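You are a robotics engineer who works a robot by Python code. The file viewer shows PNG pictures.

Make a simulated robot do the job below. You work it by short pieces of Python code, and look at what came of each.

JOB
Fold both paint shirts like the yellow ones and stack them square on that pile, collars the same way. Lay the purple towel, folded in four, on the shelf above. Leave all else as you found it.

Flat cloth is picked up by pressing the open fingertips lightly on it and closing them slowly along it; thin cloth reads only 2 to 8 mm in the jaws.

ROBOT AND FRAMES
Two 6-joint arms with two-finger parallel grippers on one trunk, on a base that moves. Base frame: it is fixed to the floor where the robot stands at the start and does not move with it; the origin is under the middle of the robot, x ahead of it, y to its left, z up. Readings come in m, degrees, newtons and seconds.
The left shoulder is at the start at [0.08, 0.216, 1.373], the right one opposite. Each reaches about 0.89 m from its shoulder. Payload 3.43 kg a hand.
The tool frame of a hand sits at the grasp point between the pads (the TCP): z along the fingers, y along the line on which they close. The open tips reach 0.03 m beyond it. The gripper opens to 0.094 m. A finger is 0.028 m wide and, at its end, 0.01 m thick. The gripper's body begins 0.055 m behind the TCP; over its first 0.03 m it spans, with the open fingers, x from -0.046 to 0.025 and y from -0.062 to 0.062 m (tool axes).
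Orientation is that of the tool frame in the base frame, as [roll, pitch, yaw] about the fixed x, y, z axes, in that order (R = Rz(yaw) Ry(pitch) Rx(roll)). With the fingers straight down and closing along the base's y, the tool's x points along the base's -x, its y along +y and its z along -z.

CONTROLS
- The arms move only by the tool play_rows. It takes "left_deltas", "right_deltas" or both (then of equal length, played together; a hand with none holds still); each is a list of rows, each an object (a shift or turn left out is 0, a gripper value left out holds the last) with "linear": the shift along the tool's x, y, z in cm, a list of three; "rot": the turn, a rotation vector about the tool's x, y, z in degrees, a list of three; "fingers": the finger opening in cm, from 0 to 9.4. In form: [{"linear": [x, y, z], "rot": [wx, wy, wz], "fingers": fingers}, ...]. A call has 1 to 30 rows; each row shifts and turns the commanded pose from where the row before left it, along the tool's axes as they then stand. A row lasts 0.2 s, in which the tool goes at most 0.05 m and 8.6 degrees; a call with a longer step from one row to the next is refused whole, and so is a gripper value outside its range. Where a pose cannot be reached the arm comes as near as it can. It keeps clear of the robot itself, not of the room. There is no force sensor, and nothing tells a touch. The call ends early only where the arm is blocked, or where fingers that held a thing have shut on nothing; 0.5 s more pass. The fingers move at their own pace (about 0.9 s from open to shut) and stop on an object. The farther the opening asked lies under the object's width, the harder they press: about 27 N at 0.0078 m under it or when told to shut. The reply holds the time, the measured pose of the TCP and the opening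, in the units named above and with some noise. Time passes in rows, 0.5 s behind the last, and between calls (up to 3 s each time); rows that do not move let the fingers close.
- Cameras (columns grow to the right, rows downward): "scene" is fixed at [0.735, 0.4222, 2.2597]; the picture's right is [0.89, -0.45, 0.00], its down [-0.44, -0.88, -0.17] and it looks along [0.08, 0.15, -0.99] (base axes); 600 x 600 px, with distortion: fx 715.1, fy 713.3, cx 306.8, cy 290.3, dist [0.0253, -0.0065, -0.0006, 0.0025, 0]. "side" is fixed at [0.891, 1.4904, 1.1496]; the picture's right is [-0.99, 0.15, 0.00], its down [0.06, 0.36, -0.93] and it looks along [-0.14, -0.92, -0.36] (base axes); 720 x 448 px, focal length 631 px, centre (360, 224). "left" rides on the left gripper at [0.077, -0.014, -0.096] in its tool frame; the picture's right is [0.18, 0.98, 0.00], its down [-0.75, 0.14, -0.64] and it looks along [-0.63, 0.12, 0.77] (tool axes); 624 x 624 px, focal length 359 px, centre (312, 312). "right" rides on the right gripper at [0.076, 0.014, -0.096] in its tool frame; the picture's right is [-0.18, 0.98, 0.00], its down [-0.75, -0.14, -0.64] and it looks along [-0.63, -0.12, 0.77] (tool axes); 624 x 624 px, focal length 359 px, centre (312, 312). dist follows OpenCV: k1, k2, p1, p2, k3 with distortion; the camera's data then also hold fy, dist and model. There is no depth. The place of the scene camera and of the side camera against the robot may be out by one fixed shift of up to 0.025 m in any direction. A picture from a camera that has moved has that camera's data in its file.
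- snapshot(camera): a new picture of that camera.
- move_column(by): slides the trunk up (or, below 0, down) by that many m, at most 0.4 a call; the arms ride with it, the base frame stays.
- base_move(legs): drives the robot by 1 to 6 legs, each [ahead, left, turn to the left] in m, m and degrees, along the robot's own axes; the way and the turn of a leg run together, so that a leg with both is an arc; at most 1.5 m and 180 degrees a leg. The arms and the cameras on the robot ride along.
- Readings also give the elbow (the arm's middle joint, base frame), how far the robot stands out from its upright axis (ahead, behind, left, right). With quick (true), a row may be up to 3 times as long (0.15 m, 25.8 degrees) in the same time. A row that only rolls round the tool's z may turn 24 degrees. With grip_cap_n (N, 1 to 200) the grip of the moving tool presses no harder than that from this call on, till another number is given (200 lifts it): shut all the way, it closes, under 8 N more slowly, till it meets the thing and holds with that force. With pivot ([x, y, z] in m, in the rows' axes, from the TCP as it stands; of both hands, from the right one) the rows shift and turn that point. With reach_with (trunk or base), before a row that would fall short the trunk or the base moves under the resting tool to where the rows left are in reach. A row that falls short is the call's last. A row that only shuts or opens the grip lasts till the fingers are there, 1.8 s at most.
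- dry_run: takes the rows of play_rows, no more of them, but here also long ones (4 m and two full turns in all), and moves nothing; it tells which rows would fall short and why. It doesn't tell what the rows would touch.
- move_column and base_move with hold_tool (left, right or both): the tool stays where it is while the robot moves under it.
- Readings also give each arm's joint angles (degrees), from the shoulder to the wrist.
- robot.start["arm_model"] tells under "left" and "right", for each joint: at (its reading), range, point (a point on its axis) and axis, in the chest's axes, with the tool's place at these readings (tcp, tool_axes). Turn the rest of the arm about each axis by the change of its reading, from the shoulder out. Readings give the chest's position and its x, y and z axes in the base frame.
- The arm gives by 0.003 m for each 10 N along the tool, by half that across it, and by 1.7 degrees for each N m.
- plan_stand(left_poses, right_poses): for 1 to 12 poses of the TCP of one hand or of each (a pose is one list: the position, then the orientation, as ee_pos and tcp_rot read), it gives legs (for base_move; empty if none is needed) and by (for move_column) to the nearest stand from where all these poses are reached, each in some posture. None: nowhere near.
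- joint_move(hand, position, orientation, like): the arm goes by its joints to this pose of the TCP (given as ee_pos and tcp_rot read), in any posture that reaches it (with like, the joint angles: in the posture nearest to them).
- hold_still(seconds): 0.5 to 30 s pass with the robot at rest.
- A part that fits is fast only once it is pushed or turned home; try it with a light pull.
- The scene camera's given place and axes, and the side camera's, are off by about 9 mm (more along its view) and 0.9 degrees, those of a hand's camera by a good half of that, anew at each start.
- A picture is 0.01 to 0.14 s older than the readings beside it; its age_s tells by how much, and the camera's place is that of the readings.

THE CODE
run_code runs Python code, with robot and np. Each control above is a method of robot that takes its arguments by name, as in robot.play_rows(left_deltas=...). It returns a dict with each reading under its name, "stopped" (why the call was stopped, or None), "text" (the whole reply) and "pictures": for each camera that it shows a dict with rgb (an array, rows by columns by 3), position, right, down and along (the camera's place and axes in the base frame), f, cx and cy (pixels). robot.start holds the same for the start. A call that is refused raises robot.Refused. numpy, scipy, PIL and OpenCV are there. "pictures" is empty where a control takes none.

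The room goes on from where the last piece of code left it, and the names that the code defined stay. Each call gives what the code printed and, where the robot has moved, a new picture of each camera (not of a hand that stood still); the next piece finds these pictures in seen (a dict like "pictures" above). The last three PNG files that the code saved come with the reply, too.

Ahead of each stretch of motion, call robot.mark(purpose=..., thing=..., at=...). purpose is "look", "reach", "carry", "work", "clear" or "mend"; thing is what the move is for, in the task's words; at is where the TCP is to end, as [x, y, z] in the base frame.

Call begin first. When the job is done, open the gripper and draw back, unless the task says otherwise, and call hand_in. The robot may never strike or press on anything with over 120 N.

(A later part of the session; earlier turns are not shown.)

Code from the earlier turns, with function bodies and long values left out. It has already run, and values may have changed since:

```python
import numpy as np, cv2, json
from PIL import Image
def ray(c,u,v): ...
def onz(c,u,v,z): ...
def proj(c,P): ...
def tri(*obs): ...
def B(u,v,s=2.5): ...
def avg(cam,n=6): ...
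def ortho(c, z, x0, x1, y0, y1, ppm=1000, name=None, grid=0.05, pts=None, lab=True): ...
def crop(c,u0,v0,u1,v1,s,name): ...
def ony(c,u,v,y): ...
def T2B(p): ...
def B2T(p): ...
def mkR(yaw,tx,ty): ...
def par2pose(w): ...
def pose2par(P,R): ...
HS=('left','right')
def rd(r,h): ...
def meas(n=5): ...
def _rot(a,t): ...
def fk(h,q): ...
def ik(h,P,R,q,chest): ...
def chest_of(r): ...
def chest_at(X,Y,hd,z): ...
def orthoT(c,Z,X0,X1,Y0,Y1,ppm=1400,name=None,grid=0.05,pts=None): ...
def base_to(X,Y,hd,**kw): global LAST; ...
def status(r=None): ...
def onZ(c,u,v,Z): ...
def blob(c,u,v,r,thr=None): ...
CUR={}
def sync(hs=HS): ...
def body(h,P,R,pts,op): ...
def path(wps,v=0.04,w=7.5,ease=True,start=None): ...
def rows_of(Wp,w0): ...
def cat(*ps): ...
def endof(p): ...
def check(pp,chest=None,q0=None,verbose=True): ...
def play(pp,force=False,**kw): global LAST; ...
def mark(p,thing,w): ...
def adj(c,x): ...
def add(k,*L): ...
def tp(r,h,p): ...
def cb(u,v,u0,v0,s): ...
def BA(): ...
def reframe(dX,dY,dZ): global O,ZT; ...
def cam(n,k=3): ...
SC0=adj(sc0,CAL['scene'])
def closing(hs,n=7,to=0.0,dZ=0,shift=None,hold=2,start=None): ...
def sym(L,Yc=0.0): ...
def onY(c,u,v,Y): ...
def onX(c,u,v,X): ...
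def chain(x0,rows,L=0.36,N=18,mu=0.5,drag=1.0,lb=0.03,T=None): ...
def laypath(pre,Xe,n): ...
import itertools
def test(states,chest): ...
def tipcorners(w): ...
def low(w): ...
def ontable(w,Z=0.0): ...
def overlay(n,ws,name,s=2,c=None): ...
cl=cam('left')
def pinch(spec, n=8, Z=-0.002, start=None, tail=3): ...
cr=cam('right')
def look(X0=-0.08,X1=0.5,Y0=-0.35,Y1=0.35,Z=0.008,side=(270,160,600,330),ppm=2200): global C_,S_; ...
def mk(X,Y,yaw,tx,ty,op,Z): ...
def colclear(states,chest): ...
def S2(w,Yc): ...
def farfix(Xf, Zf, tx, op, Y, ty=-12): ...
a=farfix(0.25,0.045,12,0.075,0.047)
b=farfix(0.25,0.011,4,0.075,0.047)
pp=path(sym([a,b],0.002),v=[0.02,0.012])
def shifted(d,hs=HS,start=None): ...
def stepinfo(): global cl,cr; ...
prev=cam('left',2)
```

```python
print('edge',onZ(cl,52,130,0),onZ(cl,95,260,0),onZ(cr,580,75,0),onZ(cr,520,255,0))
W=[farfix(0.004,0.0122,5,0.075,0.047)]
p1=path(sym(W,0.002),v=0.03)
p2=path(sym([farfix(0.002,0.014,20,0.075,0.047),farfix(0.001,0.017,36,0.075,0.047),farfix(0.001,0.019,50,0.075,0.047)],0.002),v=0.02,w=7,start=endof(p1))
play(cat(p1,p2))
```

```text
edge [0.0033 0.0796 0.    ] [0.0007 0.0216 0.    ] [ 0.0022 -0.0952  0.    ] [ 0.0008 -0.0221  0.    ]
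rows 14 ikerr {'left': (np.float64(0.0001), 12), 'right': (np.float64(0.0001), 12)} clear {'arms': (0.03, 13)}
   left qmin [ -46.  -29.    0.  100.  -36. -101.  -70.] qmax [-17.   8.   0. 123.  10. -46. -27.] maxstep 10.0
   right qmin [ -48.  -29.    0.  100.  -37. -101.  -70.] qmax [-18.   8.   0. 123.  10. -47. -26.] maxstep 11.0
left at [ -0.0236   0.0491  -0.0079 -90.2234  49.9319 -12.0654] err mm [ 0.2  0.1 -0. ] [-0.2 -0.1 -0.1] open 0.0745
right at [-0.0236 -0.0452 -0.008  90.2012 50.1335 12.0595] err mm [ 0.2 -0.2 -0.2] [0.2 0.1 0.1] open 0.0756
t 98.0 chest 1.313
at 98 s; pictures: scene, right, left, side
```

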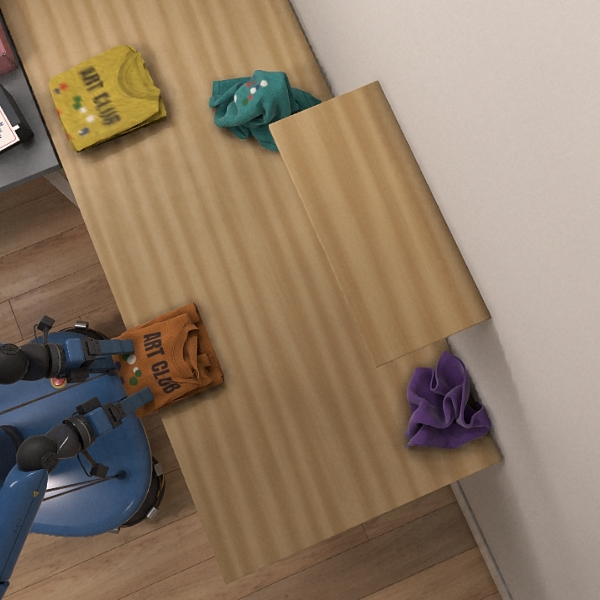

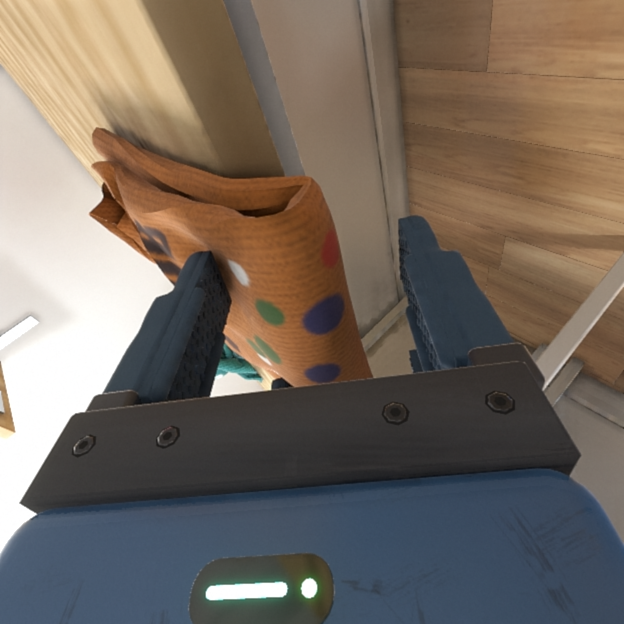

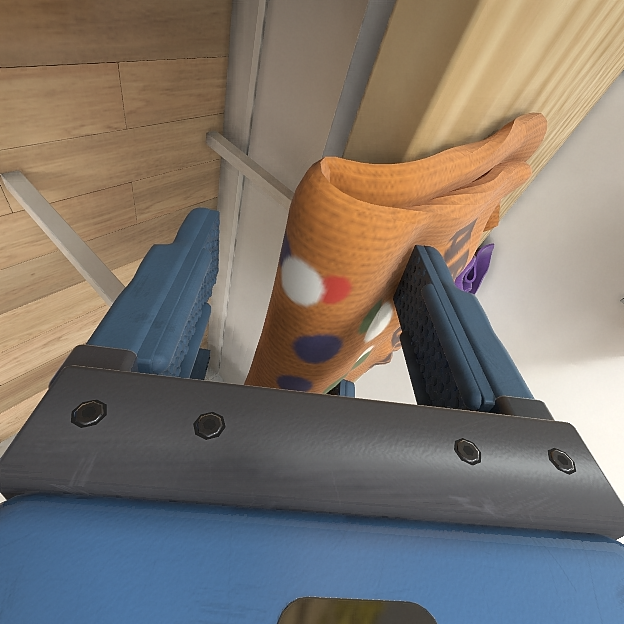

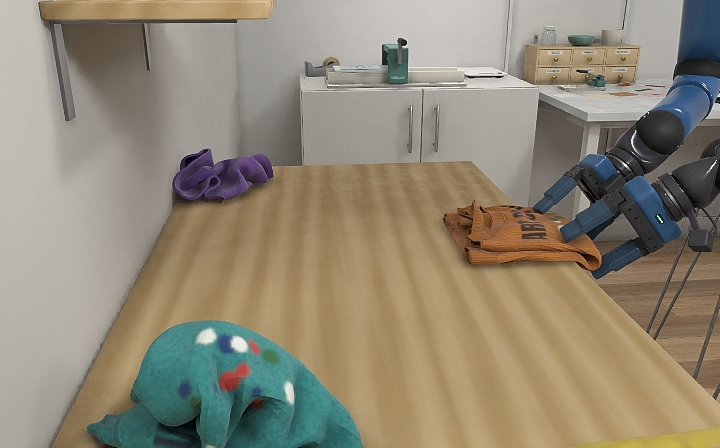

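```python
p1=path(sym([farfix(0.005,0.023,63,0.075,0.047)],0.002),w=7)
L=[];n=8
for i in range(1,n+3):
    f=np.clip((i-1)/(n-1.3),0,1); x=farfix(0.005,0.023+0.002*f,63-4*f,0.075-0.062*f,0.047); x[6]=max(0,0.075*(1-i/n)); x[2]+=0.0006*max(0,i-n); L.append(x)
p2={h:np.array(v,float) for h,v in sym(L,0.002).items()}
print([tipcorners(np.r_[w[:6],max(w[6],0.012)])[tipcorners(w)[:,2].argsort()[:4]][:,[0,2]].max(0).round(3) for w in p2['left']])
play(cat(p1,p2))
```

```text
[array([-0.027, -0.037]), array([-0.023, -0.028]), array([-0.019, -0.019]), array([-0.015, -0.01 ]), array([-0.011, -0.002]), array([-0.007,  0.007]), array([-0.003,  0.014]), array([0.006, 0.025]), array([0.006, 0.025]), array([0.006, 0.026])]
rows 13 ikerr {'left': (np.float64(0.0002), 9), 'right': (np.float64(0.0002), 4)} clear {'arms': (0.027, 5)}
   left qmin [-52. -29.   0. 106. -64. -43. -21.] qmax [-46. -28.   0. 115. -43. -41.  -1.] maxstep 14.0
   right qmin [-53. -29.   0. 106. -65. -45. -20.] qmax [-47. -28.   0. 114. -44. -42.   0.] maxstep 14.0
left at [  0.0016   0.0489   0.022  -90.1132  58.8674 -12.1557] err mm [ 0.5 -0.1 -0. ] [-0.1 -0.1 -0.2] open 0.0151
right at [ 0.0018 -0.0448  0.0218 89.7322 59.1301 11.8988] err mm [ 0.7  0.2 -0.2] [-0.3  0.1 -0.1] open 0.0185
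t 106.4 chest 1.313
at 107 s; pictures: scene, right, left, side
```

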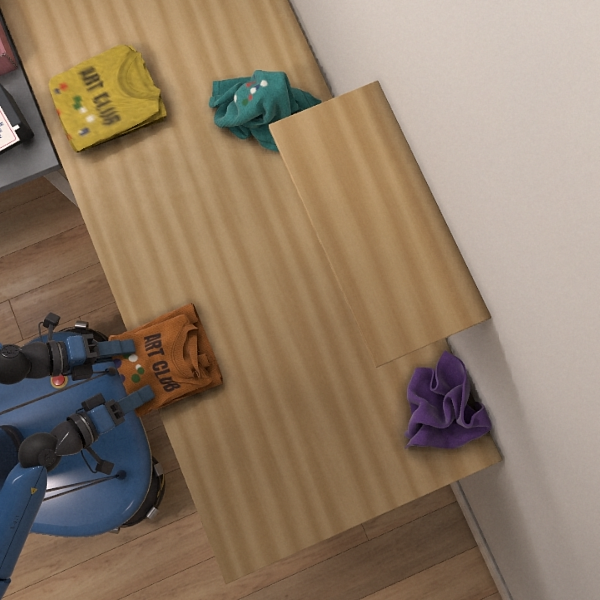

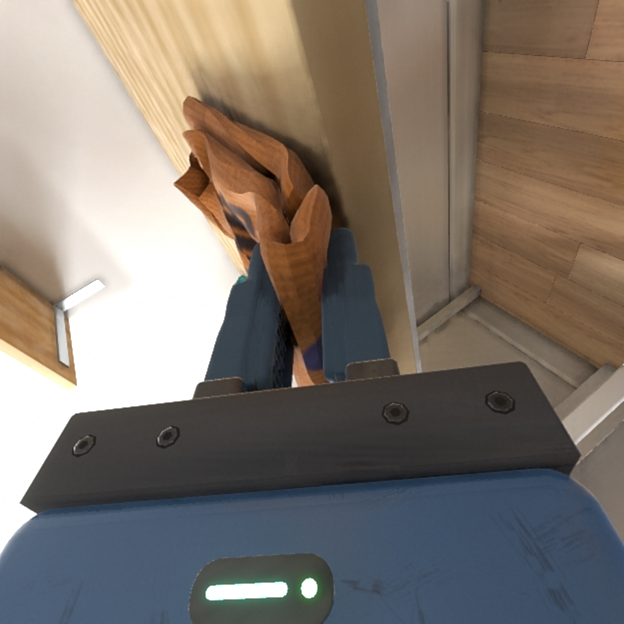

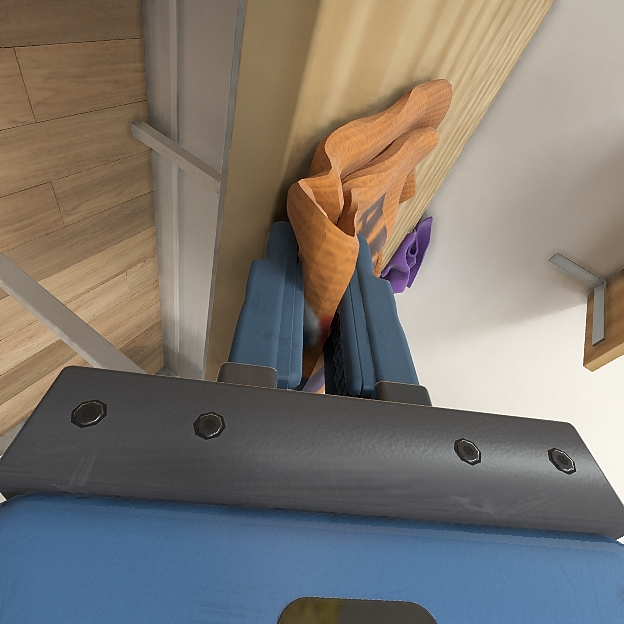

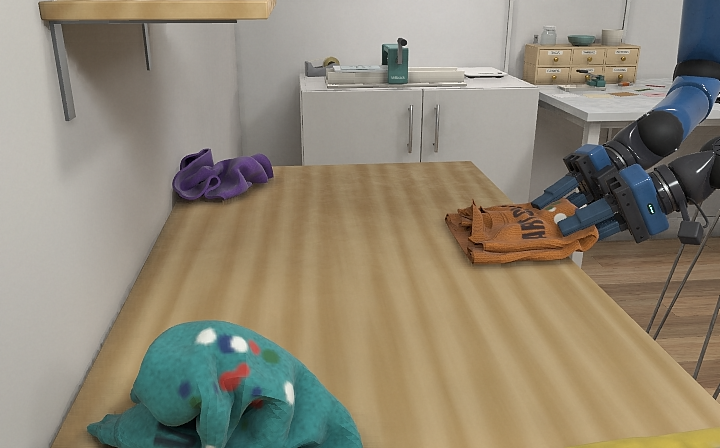

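```python
pp=path(sym([(0.012,0.047,0.07,-90,57,-12,0),(0.06,0.047,0.15,-90,52,-12,0),(0.13,0.047,0.215,-90,47,-12,0)],0.002),v=0.03)
mark('carry','orange paint shirt',(0.085,0.63,0.055,-90,45,-12)); play(pp)
S_=cam('side',3); crop(S_,350,60,680,300,5,'a.png')
```

```text
rows 9 ikerr {'left': (np.float64(0.0), 8), 'right': (np.float64(0.0), 8)} clear {'arms': (0.028, 0)}
   left qmin [-45. -28.   0. 118. -44. -87. -69.] qmax [-24.   3.   0. 135.  -7. -43. -25.] maxstep 9.0
   right qmin [-46. -28.   0. 117. -45. -87. -68.] qmax [-24.   3.   0. 135.  -8. -45. -24.] maxstep 9.0
left at [  0.1296   0.049    0.2155 -89.9975  47.111  -11.8031] err mm [-0.4 -0.   0.5] [0.  0.1 0.2] open 0.0149
right at [ 0.1297 -0.0446  0.2153 90.2419 47.1469 12.1225] err mm [-0.3  0.4  0.3] [0.2 0.1 0.1] open 0.0181
t 109.2 chest 1.313
at 112 s; pictures: scene, right, left, side, a.png
```

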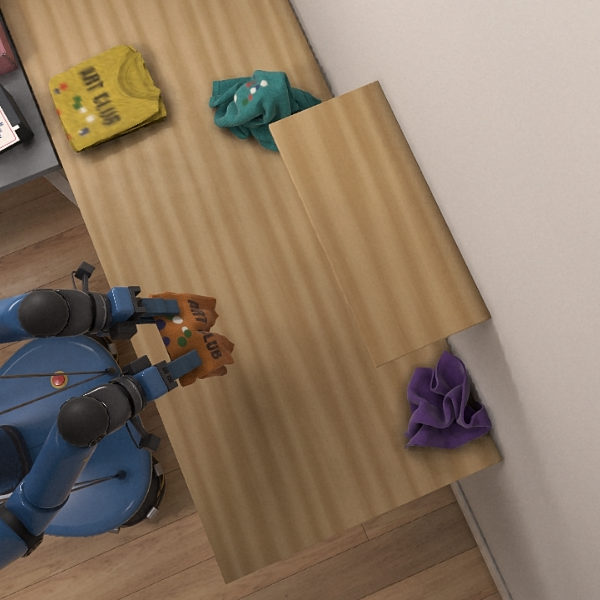

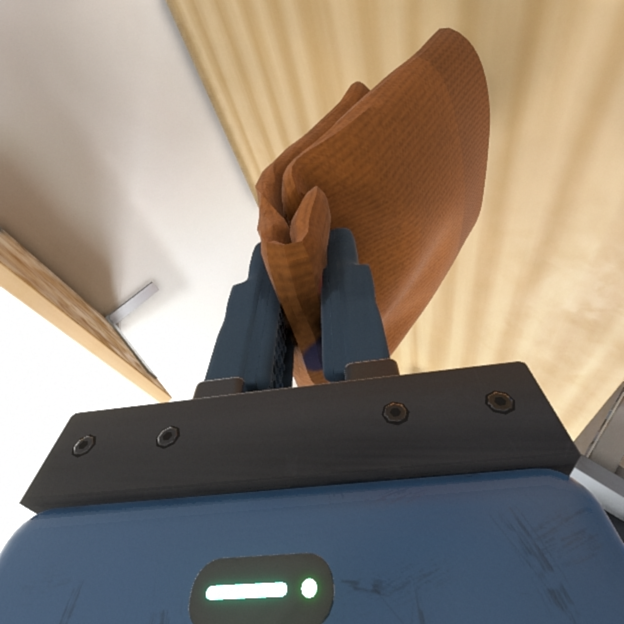

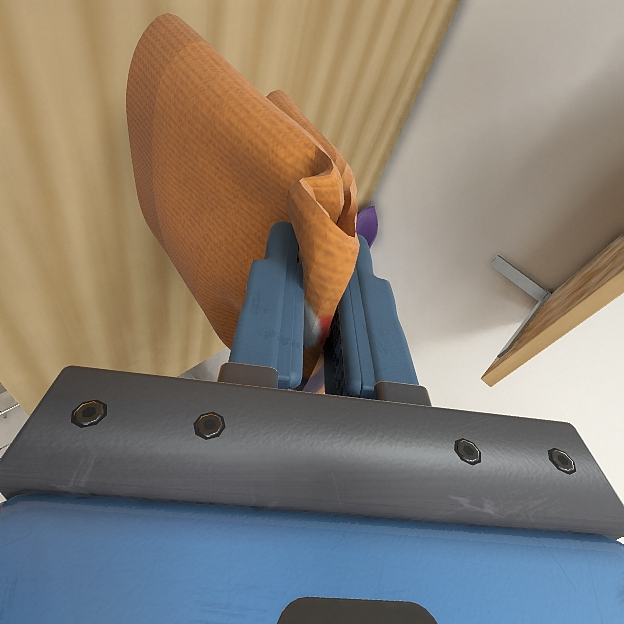

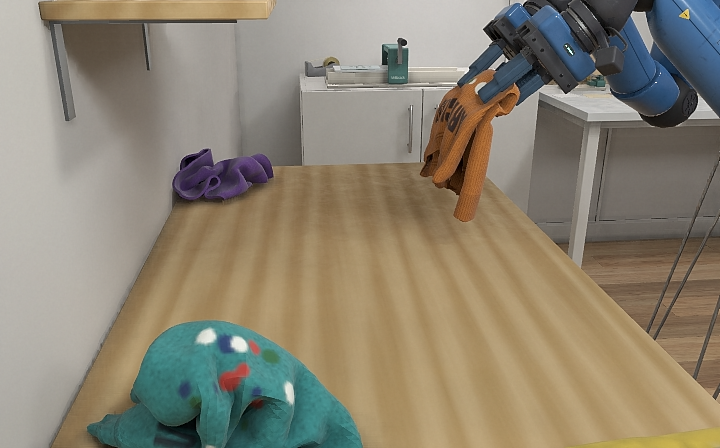

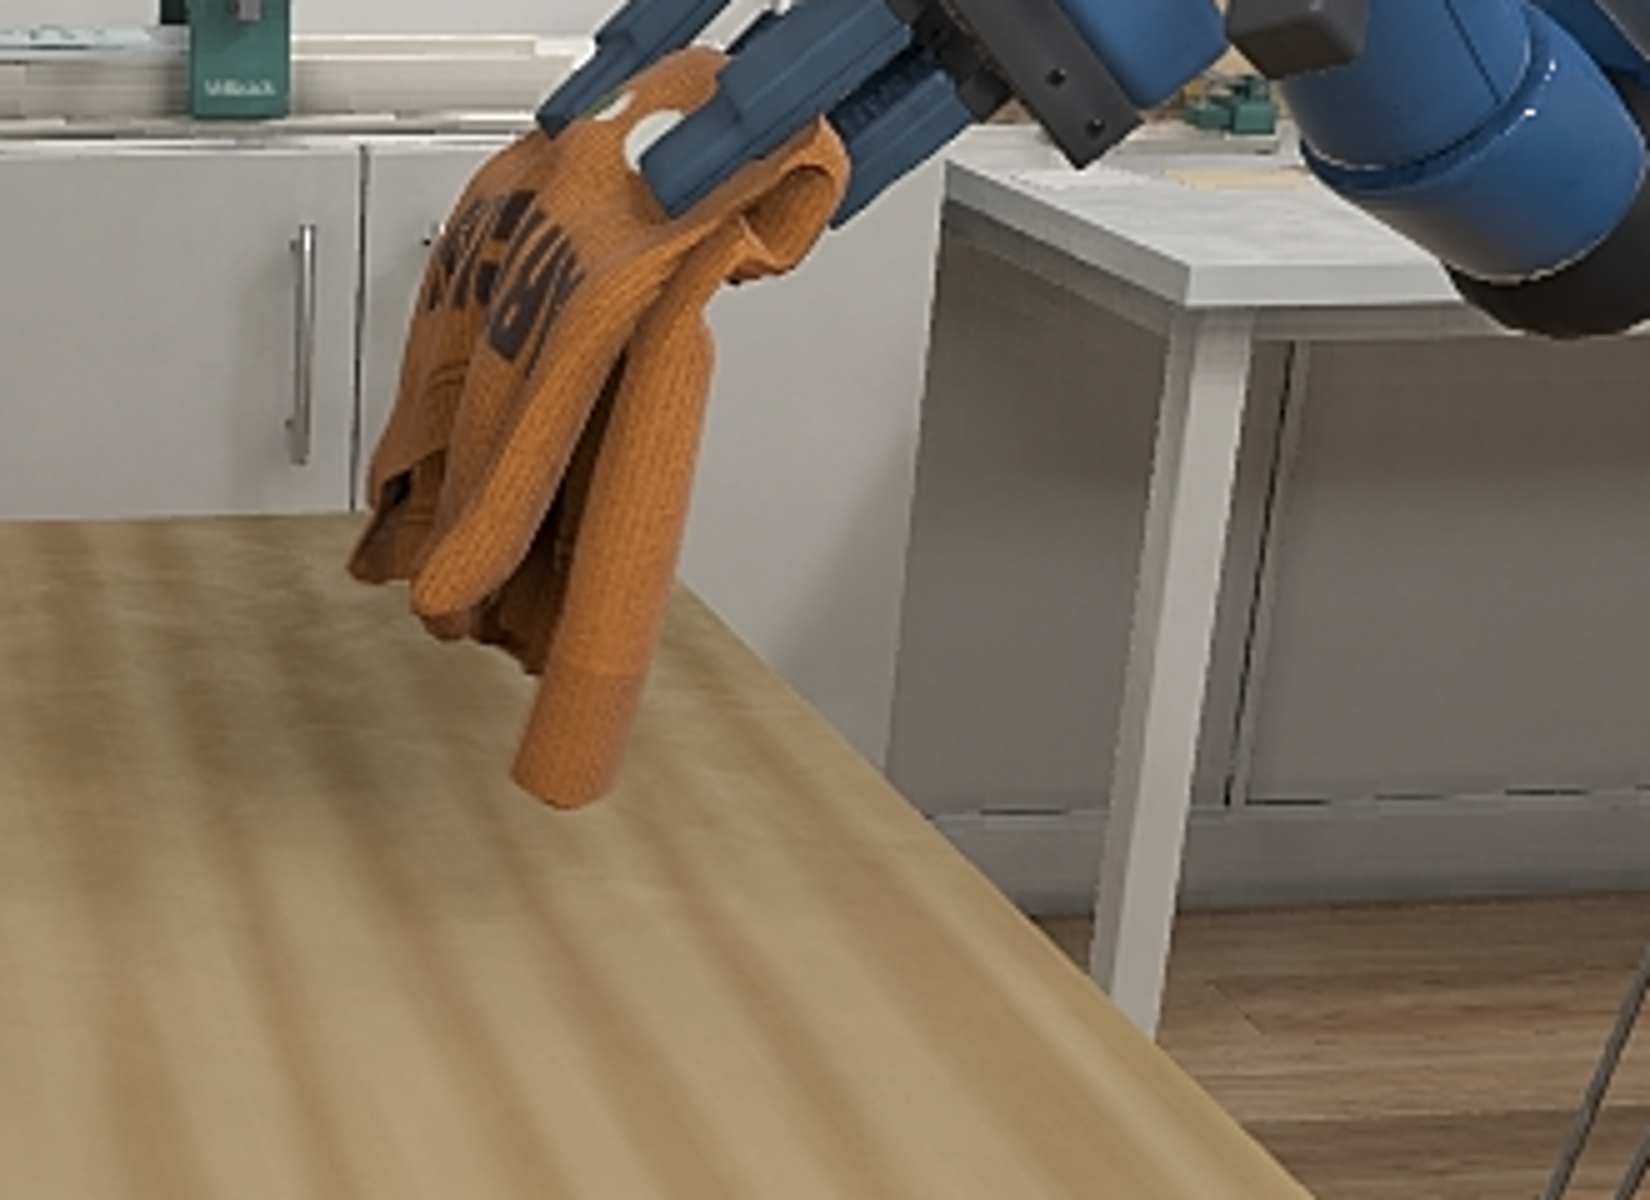

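```python
cl=cam('left',2); cr=cam('right',2)
print('hem',B2T(tri((S_,*cb(565,805,350,60,5)),(cl,165,14))[0]),onY(S_,*cb(565,805,350,60,5),0.09),'collar',onY(S_,*cb(440,630,350,60,5),0.07))
def pair(L,Yc,ang=0.0,X0=None):
    s=sym(L,0.0); a=np.radians(ang); out={}
    for h in HS:
        out[h]=[]
        for w in s[h]:
            w=np.array(w,float); x0=X0 if X0 is not None else w[0]; x,y=w[0]-x0,w[1]
            w[0]=x0+x*np.cos(a)-y*np.sin(a); w[1]=Yc+x*np.sin(a)+y*np.cos(a); w[3]+=ang
            w[4],w[5]=w[4]*np.cos(a)-w[5]*np.sin(a),w[4]*np.sin(a)+w[5]*np.cos(a); out[h].append(w)
    return out
Ls=[(0.22,0.047,0.22,-90,47,-12,0),(0.16,0.047,0.15,-90,47,-12,0),(0.094,0.047,0.06,-90,47,-12,0),(0.04,0.047,0.09,-90,42,-12,0.04)]
W=pair(Ls,0.584,2,0.143); sts=[{h:W[h][i] for h in HS} for i in range(len(Ls))]
for bx,by,hd in itertools.product((-0.29,-0.33),(0.07,0.10,0.13),(0,8,16,24)):
    ch=chest_at(bx,by,hd,1.313); e,c,q=test(sts,ch); print(bx,by,hd,e,c,[float(x) for x in colclear(sts,ch)])
check({h:np.array(W[h]) for h in HS},chest_at(-0.33,0.1,16,1.313),{'left':[0,10,0,100,0,-90,0],'right':[0,10,0,100,0,-90,0]})
```

```text
hem [0.1608 0.0796 0.0621] [0.1638 0.09   0.0662] collar [0.1956 0.07   0.11  ]
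-0.29 0.07 0 0.0343 -0.038 [0.122, 0.147, 2.0, 104.0, -106.0]
-0.29 0.07 8 0.0203 -0.017 [0.131, 0.147, 17.0, 104.0, -103.0]
-0.29 0.07 16 0.0005 -0.006 [0.136, 0.149, 13.0, 103.0, -99.0]
-0.29 0.07 24 0.0002 -0.0 [0.145, 0.151, 40.0, 100.0, -96.0]
-0.29 0.1 0 0.7997 -0.019 [0.126, 0.144, 5.0, 110.0, -114.0]
-0.29 0.1 8 0.0002 -0.012 [0.108, 0.144, 29.0, 110.0, -102.0]
-0.29 0.1 16 0.0002 -0.001 [0.119, 0.145, 44.0, 108.0, -99.0]
-0.29 0.1 24 0.0002 -0.0 [0.131, 0.147, 55.0, 105.0, -96.0]
-0.29 0.13 0 0.0001 -0.028 [0.081, 0.142, 37.0, 115.0, -105.0]
-0.29 0.13 8 0.0002 -0.007 [0.095, 0.142, 48.0, 114.0, -102.0]
-0.29 0.13 16 0.0002 -0.0 [0.109, 0.143, 57.0, 113.0, -98.0]
-0.29 0.13 24 0.0001 -0.0 [0.123, 0.138, 66.0, 110.0, -95.0]
-0.33 0.07 0 0.0396 -0.014 [0.141, 0.149, 26.0, 102.0, -102.0]
-0.33 0.07 8 0.0254 -0.004 [0.154, 0.15, 20.0, 101.0, -99.0]
-0.33 0.07 16 0.8001 -0.0 [0.178, 0.152, 11.0, 100.0, -114.0]
-0.33 0.07 24 0.0001 -0.0 [0.161, 0.156, 37.0, 96.0, -93.0]
-0.33 0.1 0 0.7947 -0.003 [0.14, 0.145, 2.0, 107.0, -115.0]
-0.33 0.1 8 0.7909 -0.0 [0.169, 0.146, 12.0, 107.0, -115.0]
-0.33 0.1 16 0.0001 -0.0 [0.137, 0.148, 40.0, 105.0, -95.0]
-0.33 0.1 24 0.0002 -0.0 [0.148, 0.147, 53.0, 101.0, -92.0]
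-0.33 0.13 0 0.0001 -0.005 [0.101, 0.143, 29.0, 112.0, -101.0]
-0.33 0.13 8 0.0001 -0.0 [0.113, 0.143, 44.0, 112.0, -97.0]
-0.33 0.13 16 0.0002 -0.0 [0.126, 0.139, 54.0, 109.0, -94.0]
-0.33 0.13 24 0.0001 -0.0 [0.138, 0.142, 64.0, 106.0, -91.0]
rows 4 ikerr {'left': (np.float64(0.0001), 1), 'right': (np.float64(0.0), 3)} clear {'greythings': (-0.0, 'left', 2), 'arms': (0.01, 3)}
   left qmin [  28.    7.    0.   94.   38.  -95. -141.] qmax [  44.   29.    0.  105.   44.  -83. -120.] maxstep 13.0
   right qmin [-66.  39.   0.  40. -47. -76. -23.] qmax [-51.  52.   0.  56. -37. -64.   0.] maxstep 16.0
at 118 s; pictures: none, as the robot has not moved
```

```python
status()
base_to(-0.33,0.10,22); status(); sync()
W=pair([(0.19,0.047,0.225,-90,46,-13,0)],0.46,10); W2=pair([(0.213,0.047,0.215,-90,45,-13,0)],0.584,2,0.143)
pp=path({h:W[h]+W2[h] for h in HS},v=0.03); play(pp)
look(-0.15,0.4,0.3,0.8,0.035,side=None)
```

```text
left [  0.1296   0.049    0.2155 -89.9975  47.111  -11.8031] open 0.0149 q [-24.1, 2.8, 0.0, 132.2, -7.3, -86.9, -69.0]
right [ 0.1297 -0.0446  0.2153 90.2419 47.1469 12.1225] open 0.0181 q [-24.5, 2.6, 0.0, 132.2, -7.8, -86.6, -68.5]
t 109.2 base T [-0.3989  0.0018] 0.45 chest z 1.313 stopped None
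left [  0.1458   0.3374   0.2146 -68.7529  48.0621   6.1481] open 0.0149 q [-24.1, 2.8, 0.0, 132.0, -7.3, -86.8, -69.1]
right [  0.1797   0.2501   0.2151 111.4641  39.3825  28.2836] open 0.0178 q [-24.4, 2.8, 0.0, 132.2, -7.9, -86.9, -68.3]
t 124.0 base T [-0.3316  0.0951] 21.75 chest z 1.313 stopped None
rows 12 ikerr {'left': (np.float64(0.0), 11), 'right': (np.float64(0.0), 11)} clear {'arms': (0.03, 0)}
   left qmin [ -21.    3.    0.   89.   -4.  -91. -120.] qmax [ 21.  32.   0. 132.  38. -87. -72.] maxstep 7.0
   right qmin [-46.   5.   0.  61. -35. -88. -66.] qmax [-26.  47.   0. 130. -10. -76. -26.] maxstep 10.0
left at [  0.2106   0.6324   0.2154 -87.5961  45.6929 -11.3504] err mm [-0.7 -1.   0.4] [0.4 0.3 0.1] open 0.0147
right at [ 0.2147  0.5388  0.2158 92.5788 44.5043 14.8238] err mm [ 0.1 -0.6  0.8] [ 0.6 -0.   0.3] open 0.0178
t 127.9 chest 1.313
at 132 s; pictures: scene, right, left, side, top.png
```

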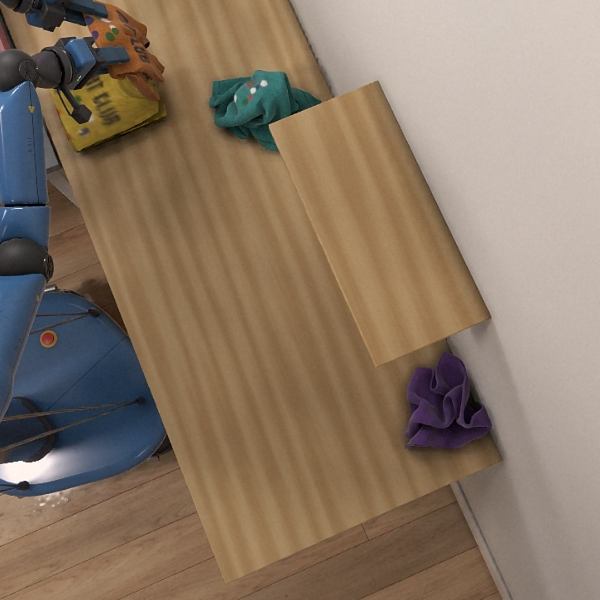

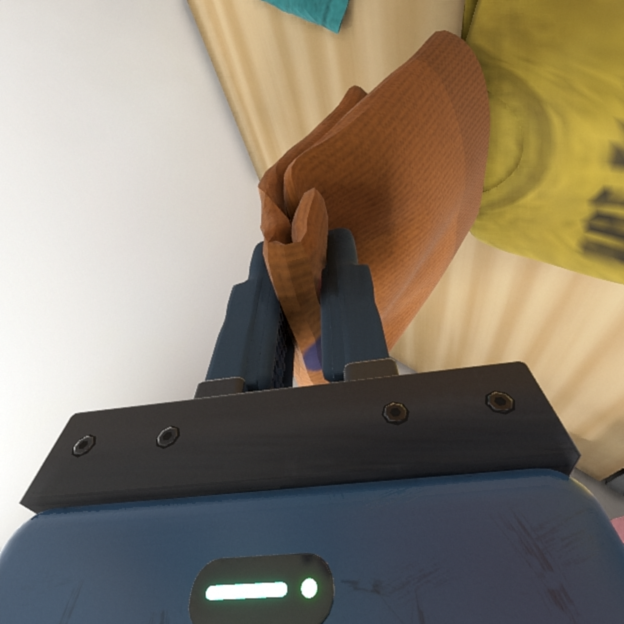

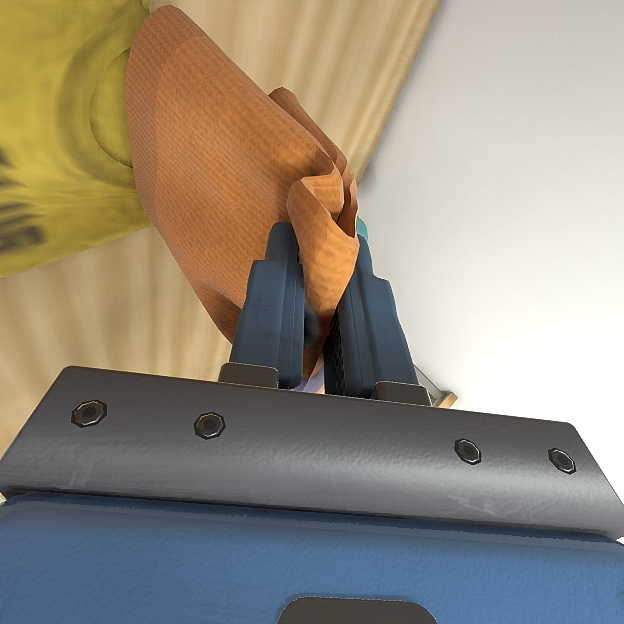

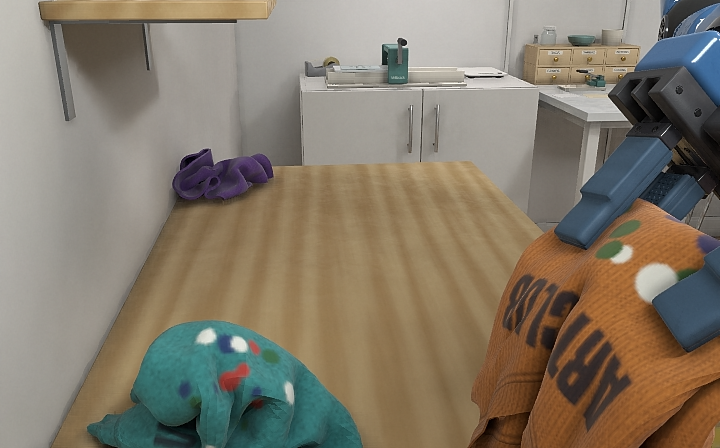

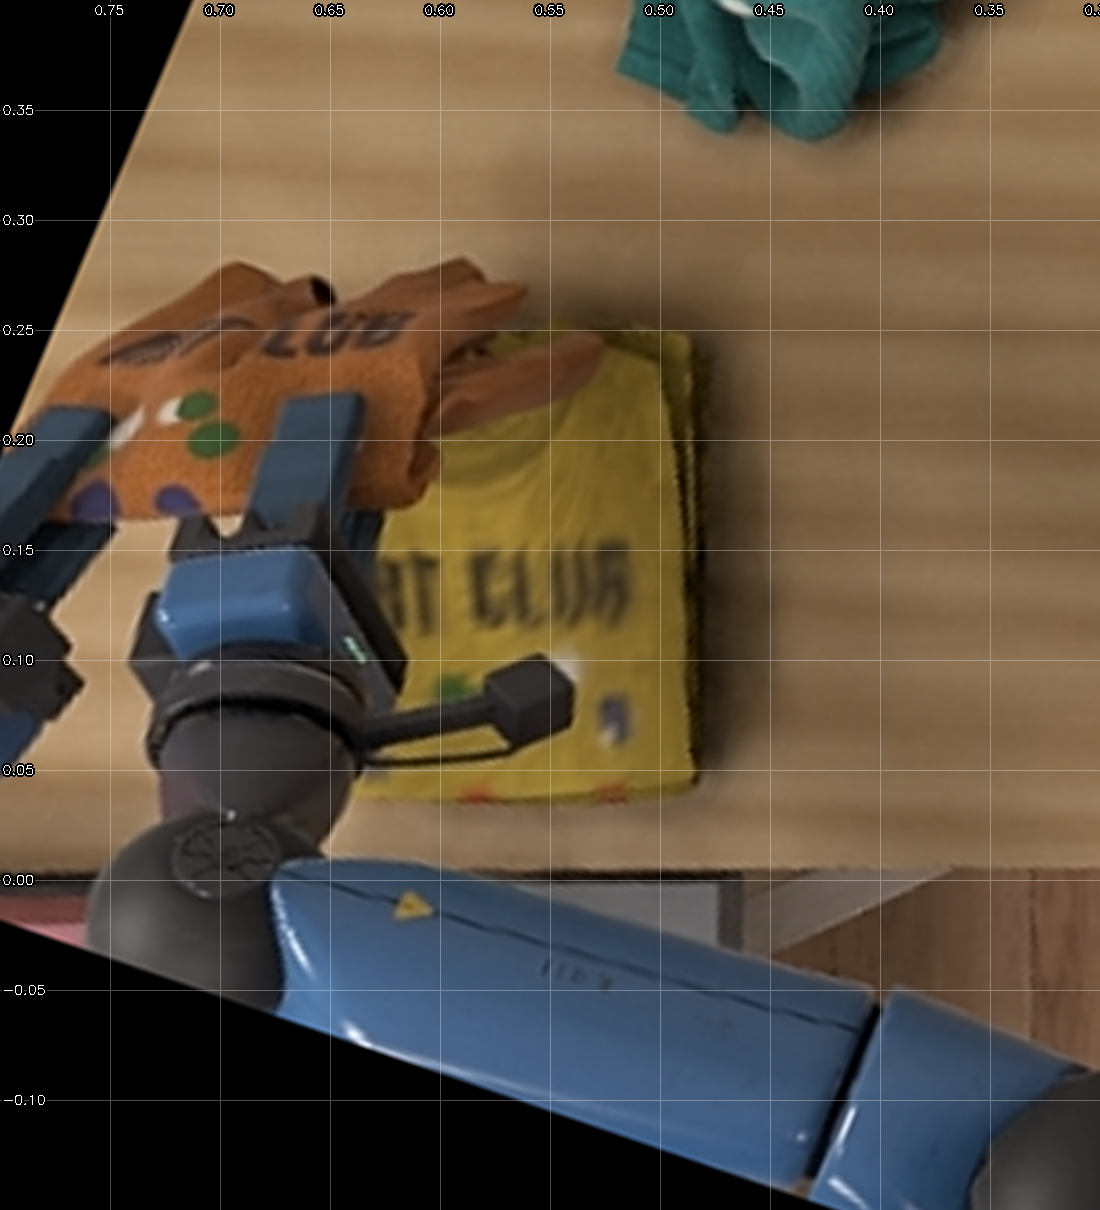

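```python
status(); cl=cam('left',3); cr=cam('right',3)
print('hem right corner',B2T(tri((cr,442,31),(C_,*proj(C_,T2B([0.245,0.528,0.035]))[0]))[0]))
a=orthoT(cl,0.033,0.0,0.35,0.42,0.75,2000,grid=0.05); b=orthoT(cr,0.033,0.0,0.35,0.42,0.75,2000,grid=0.05); c=orthoT(SC0,0.033,0.0,0.35,0.42,0.75,2000,grid=0.05)
Image.fromarray(np.concatenate([a,b,c],1)).save('top.png')
```

```text
left [  0.2106   0.6324   0.2154 -87.5961  45.6929 -11.3504] open 0.0147 q [20.8, 31.7, 0.0, 89.2, 37.6, -90.1, -119.3]
right [ 0.2147  0.5388  0.2158 92.5788 44.5043 14.8238] open 0.0178 q [-46.2, 46.9, 0.0, 61.4, -34.8, -76.3, -26.2]
t 127.9 base T [-0.3316  0.0948] 21.75 chest z 1.313 stopped None
hem right corner [0.2455 0.5144 0.0601]
at 140 s; pictures: top.png
```

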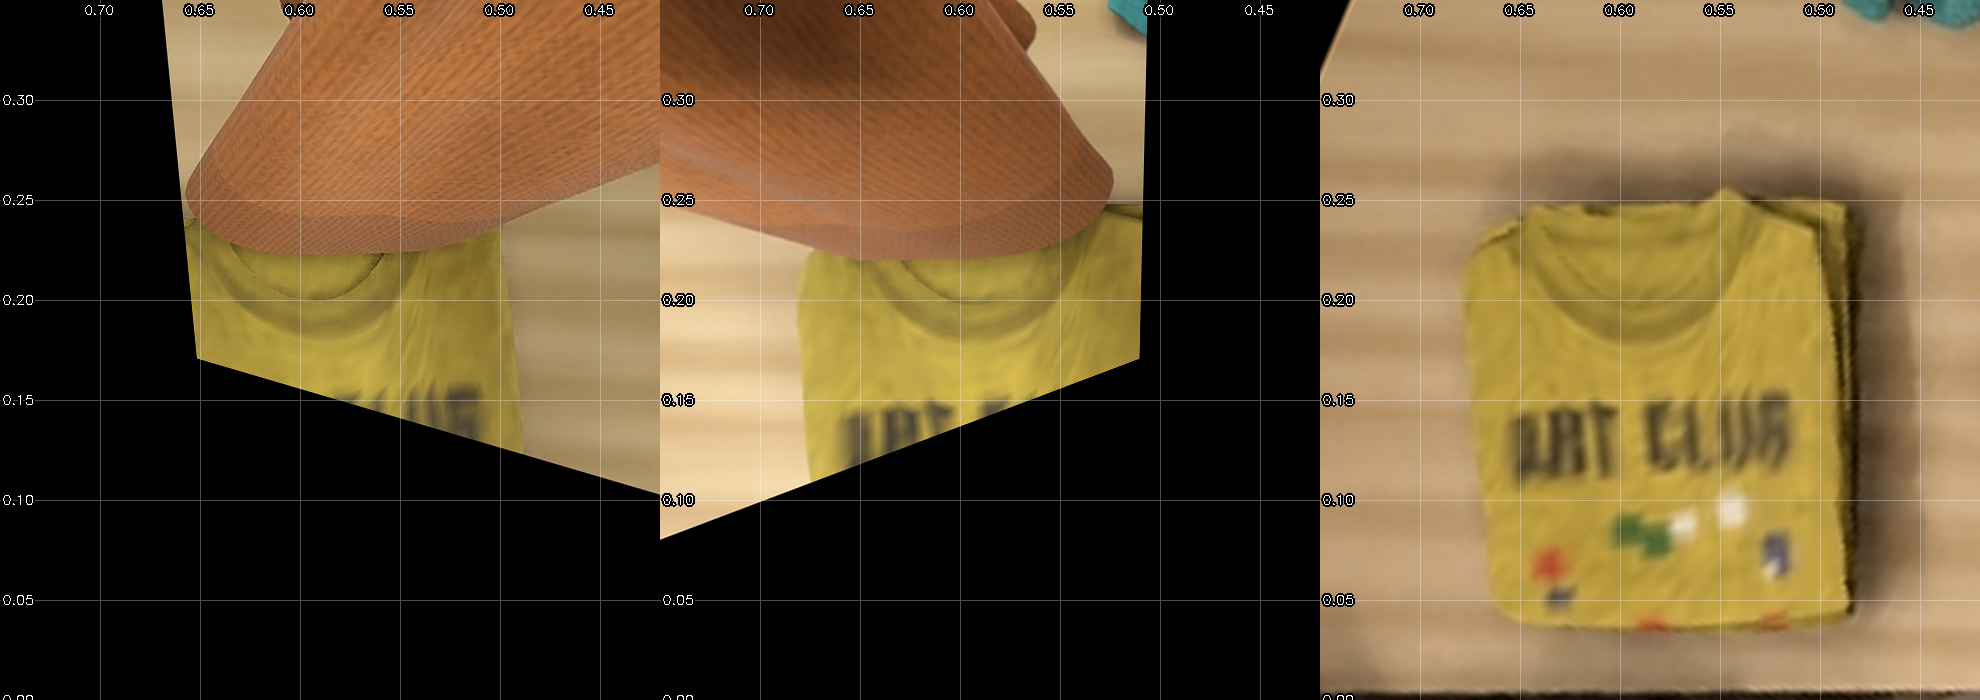

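```python
Ls=[(0.232,0.047,0.200,-90,45,-13,0),(0.224,0.047,0.183,-90,45,-13,0),(0.182,0.047,0.166,-90,45,-13,0),(0.132,0.047,0.128,-90,44,-13,0),(0.105,0.047,0.086,-90,43,-13,0),(0.096,0.047,0.056,-90,43,-13,0)]
pp=path(pair(Ls,0.5845,2.5,0.143),v=0.022); play(pp)
look(-0.1,0.35,0.4,0.8,0.05,side=None,ppm=2600)
```

```text
rows 12 ikerr {'left': (np.float64(0.0001), 11), 'right': (np.float64(0.0), 11)} clear {'greythings': (0.004, 'left', 11), 'arms': (0.028, 11)}
   left qmin [  20.   13.    0.   83.   37.  -88. -137.] qmax [  30.   33.    0.   94.   41.  -83. -120.] maxstep 3.0
   right qmin [-56.  37.   0.  51. -41. -74. -25.] qmax [-45.  48.   0.  61. -35. -67.  -5.] maxstep 4.0
left at [  0.0931   0.6281   0.0564 -87.3923  43.6744 -11.0415] err mm [-0.9 -1.3  0.4] [0.1 0.1 0.1] open 0.0147
right at [ 0.0979  0.5352  0.0579 92.8091 42.6495 15.0271] err mm [-0.2 -0.3  1.9] [0.3 0.3 0.2] open 0.0178
t 144.6 chest 1.3131
at 149 s; pictures: scene, right, left, side, top.png
```

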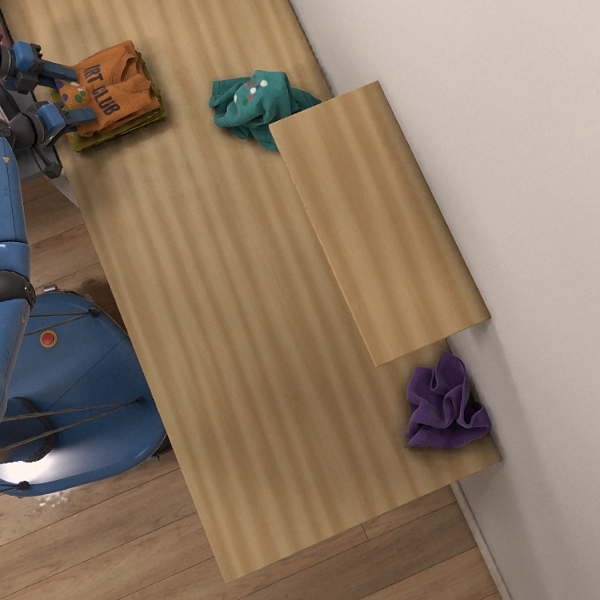

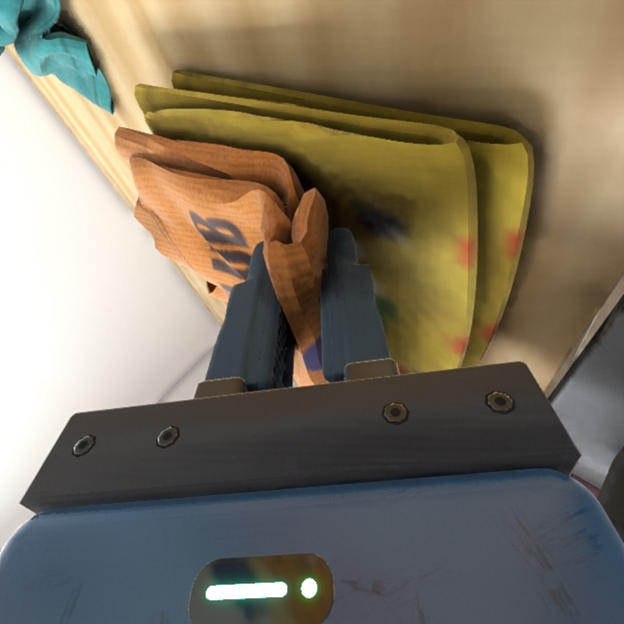

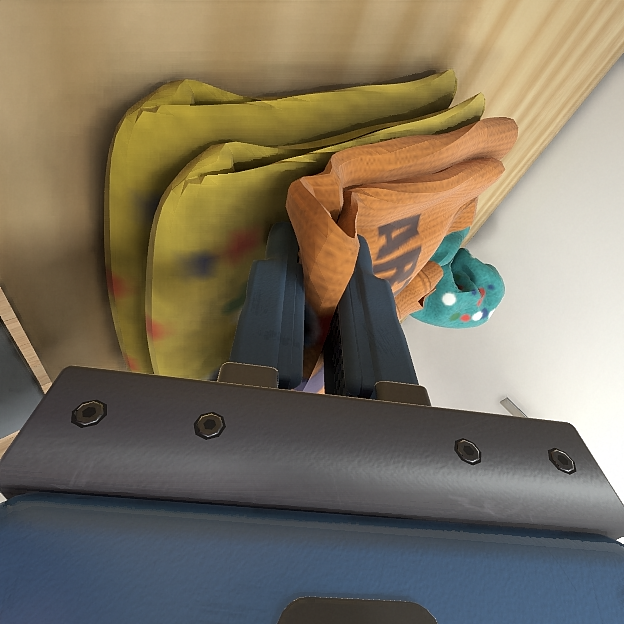

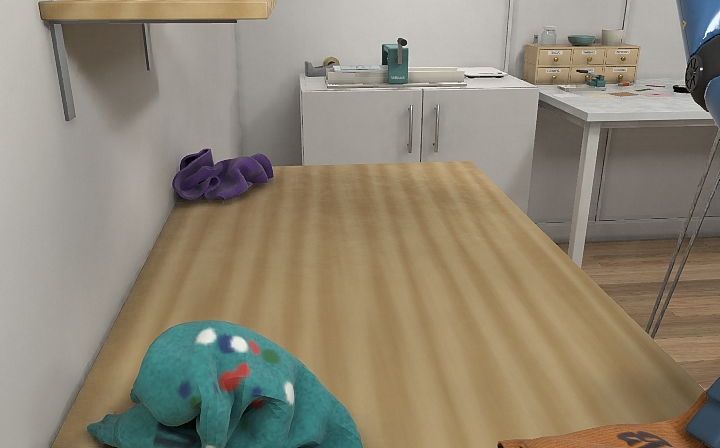

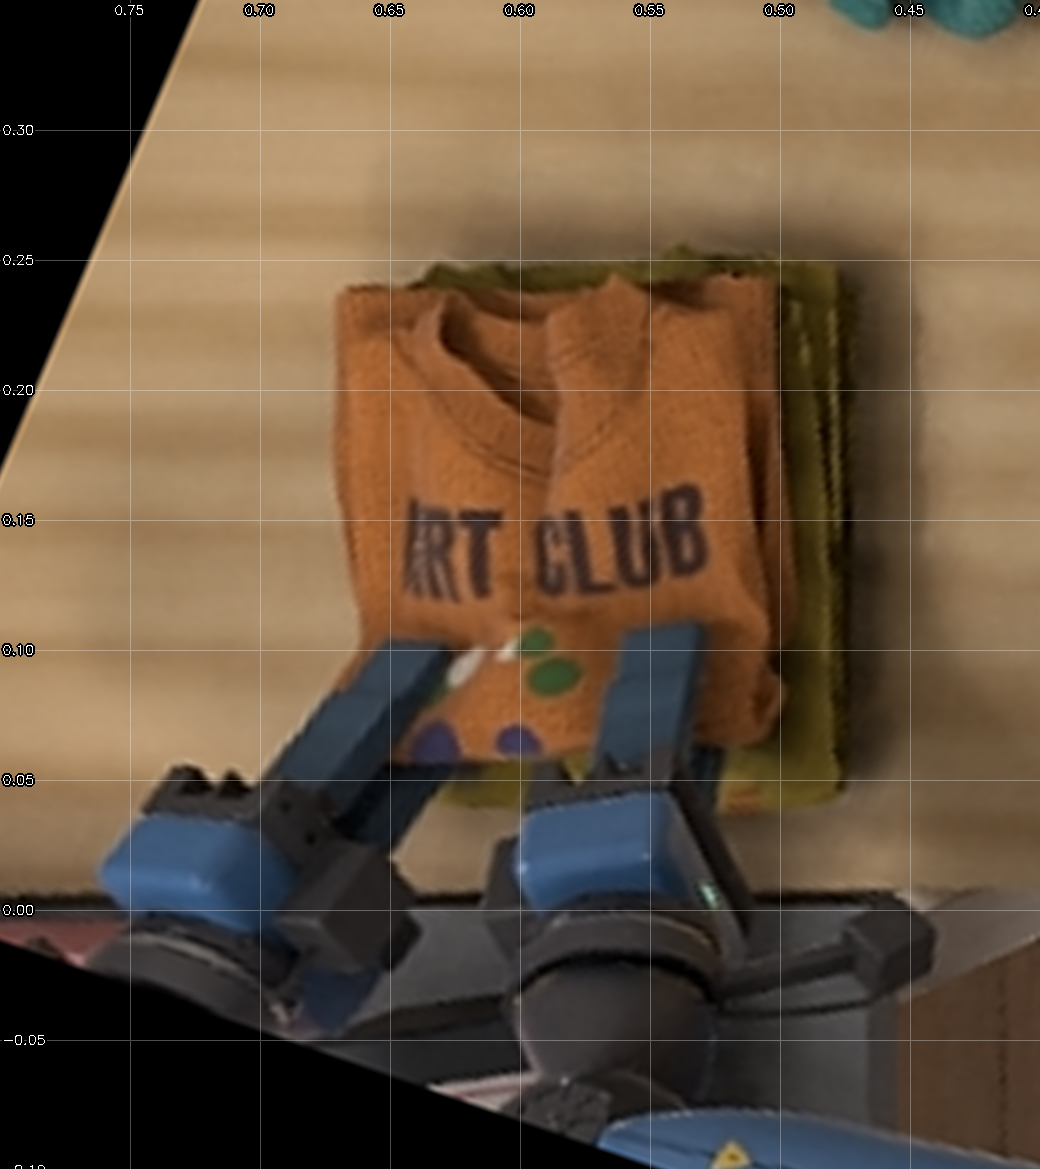

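```python
def nearfix(Xn,Zn,tx,op,Y,ty=-13):
    w=np.array([0,Y,0,-90,tx,ty,op],float); c=tipcorners(w); f=c[:4] if c[:4,0].mean()<c[4:,0].mean() else c[4:]
    w[0]=Xn-f[[0,2],0].mean(); w[2]=Zn-f[:,2].min(); return w
def nearof(w):
    c=tipcorners(w); f=c[:4] if c[:4,0].mean()<c[4:,0].mean() else c[4:]; return f[[0,2],0].mean(),f[:,2].min()
xn,zn=nearof(np.array((0.096,0.047,0.058,-90,43,-13,0.0178))); print(xn,zn)
def unload(xn,zn,op0,Y=0.047,tx=43,ty=-13):
    # fingers open about a row ahead of the hand, so that the lower finger stays where it is
    L=[]; ops=[op0,op0+0.012,op0+0.028,op0+0.046,0.08,0.085,0.085]
    for i,op in enumerate(ops):
        w=nearfix(xn,zn+0.002+0.0003*i,tx,op,Y,ty); w[6]=ops[min(i+1,len(ops)-1)]; L.append(w)
    return L
L=unload(xn,zn,0.0178)
p1={h:np.array(v) for h,v in pair(L,0.5845,2.5,0.143).items()}
p2=path(pair([nearfix(xn-0.03,zn+0.004,40,0.085,0.047),nearfix(xn-0.058,zn+0.008,36,0.085,0.048),nearfix(xn-0.062,zn+0.05,32,0.085,0.05)],0.5845,2.5,0.143),v=[0.012,0.012,0.02],start=endof(p1))
mark('clear','orange paint shirt',p2['left'][-1]); play(cat(p1,p2))
look(-0.1,0.35,0.4,0.8,0.06,side=None,ppm=2600)
```

```text
0.08874809993196198 0.04324428083662246
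rows 15 ikerr {'left': (np.float64(0.0002), 10), 'right': (np.float64(0.0002), 9)} clear {'greythings': (0.005, 'left', 0), 'arms': (0.029, 0)}
   left qmin [  28.   13.    0.   90.   34. -103. -137.] qmax [  31.   18.    0.  101.   41.  -84. -127.] maxstep 4.0
   right qmin [-57.  36.   0.  52. -41. -84. -17.] qmax [-54.  38.   0.  69. -27. -68.  -6.] maxstep 4.0
left at [  0.0654   0.6285   0.0834 -87.4208  37.2677 -11.1071] err mm [  3.8  -2.5 -39.6] [0.1 4.7 0.5] open 0.0848
right at [ 0.0741  0.5338  0.0838 92.4471 36.6958 14.7051] err mm [  8.2   2.7 -39.3] [-0.1  5.3  0.3] open 0.0848
t 153.6 chest 1.313
at 154 s; pictures: scene, right, left, side, top.png
```

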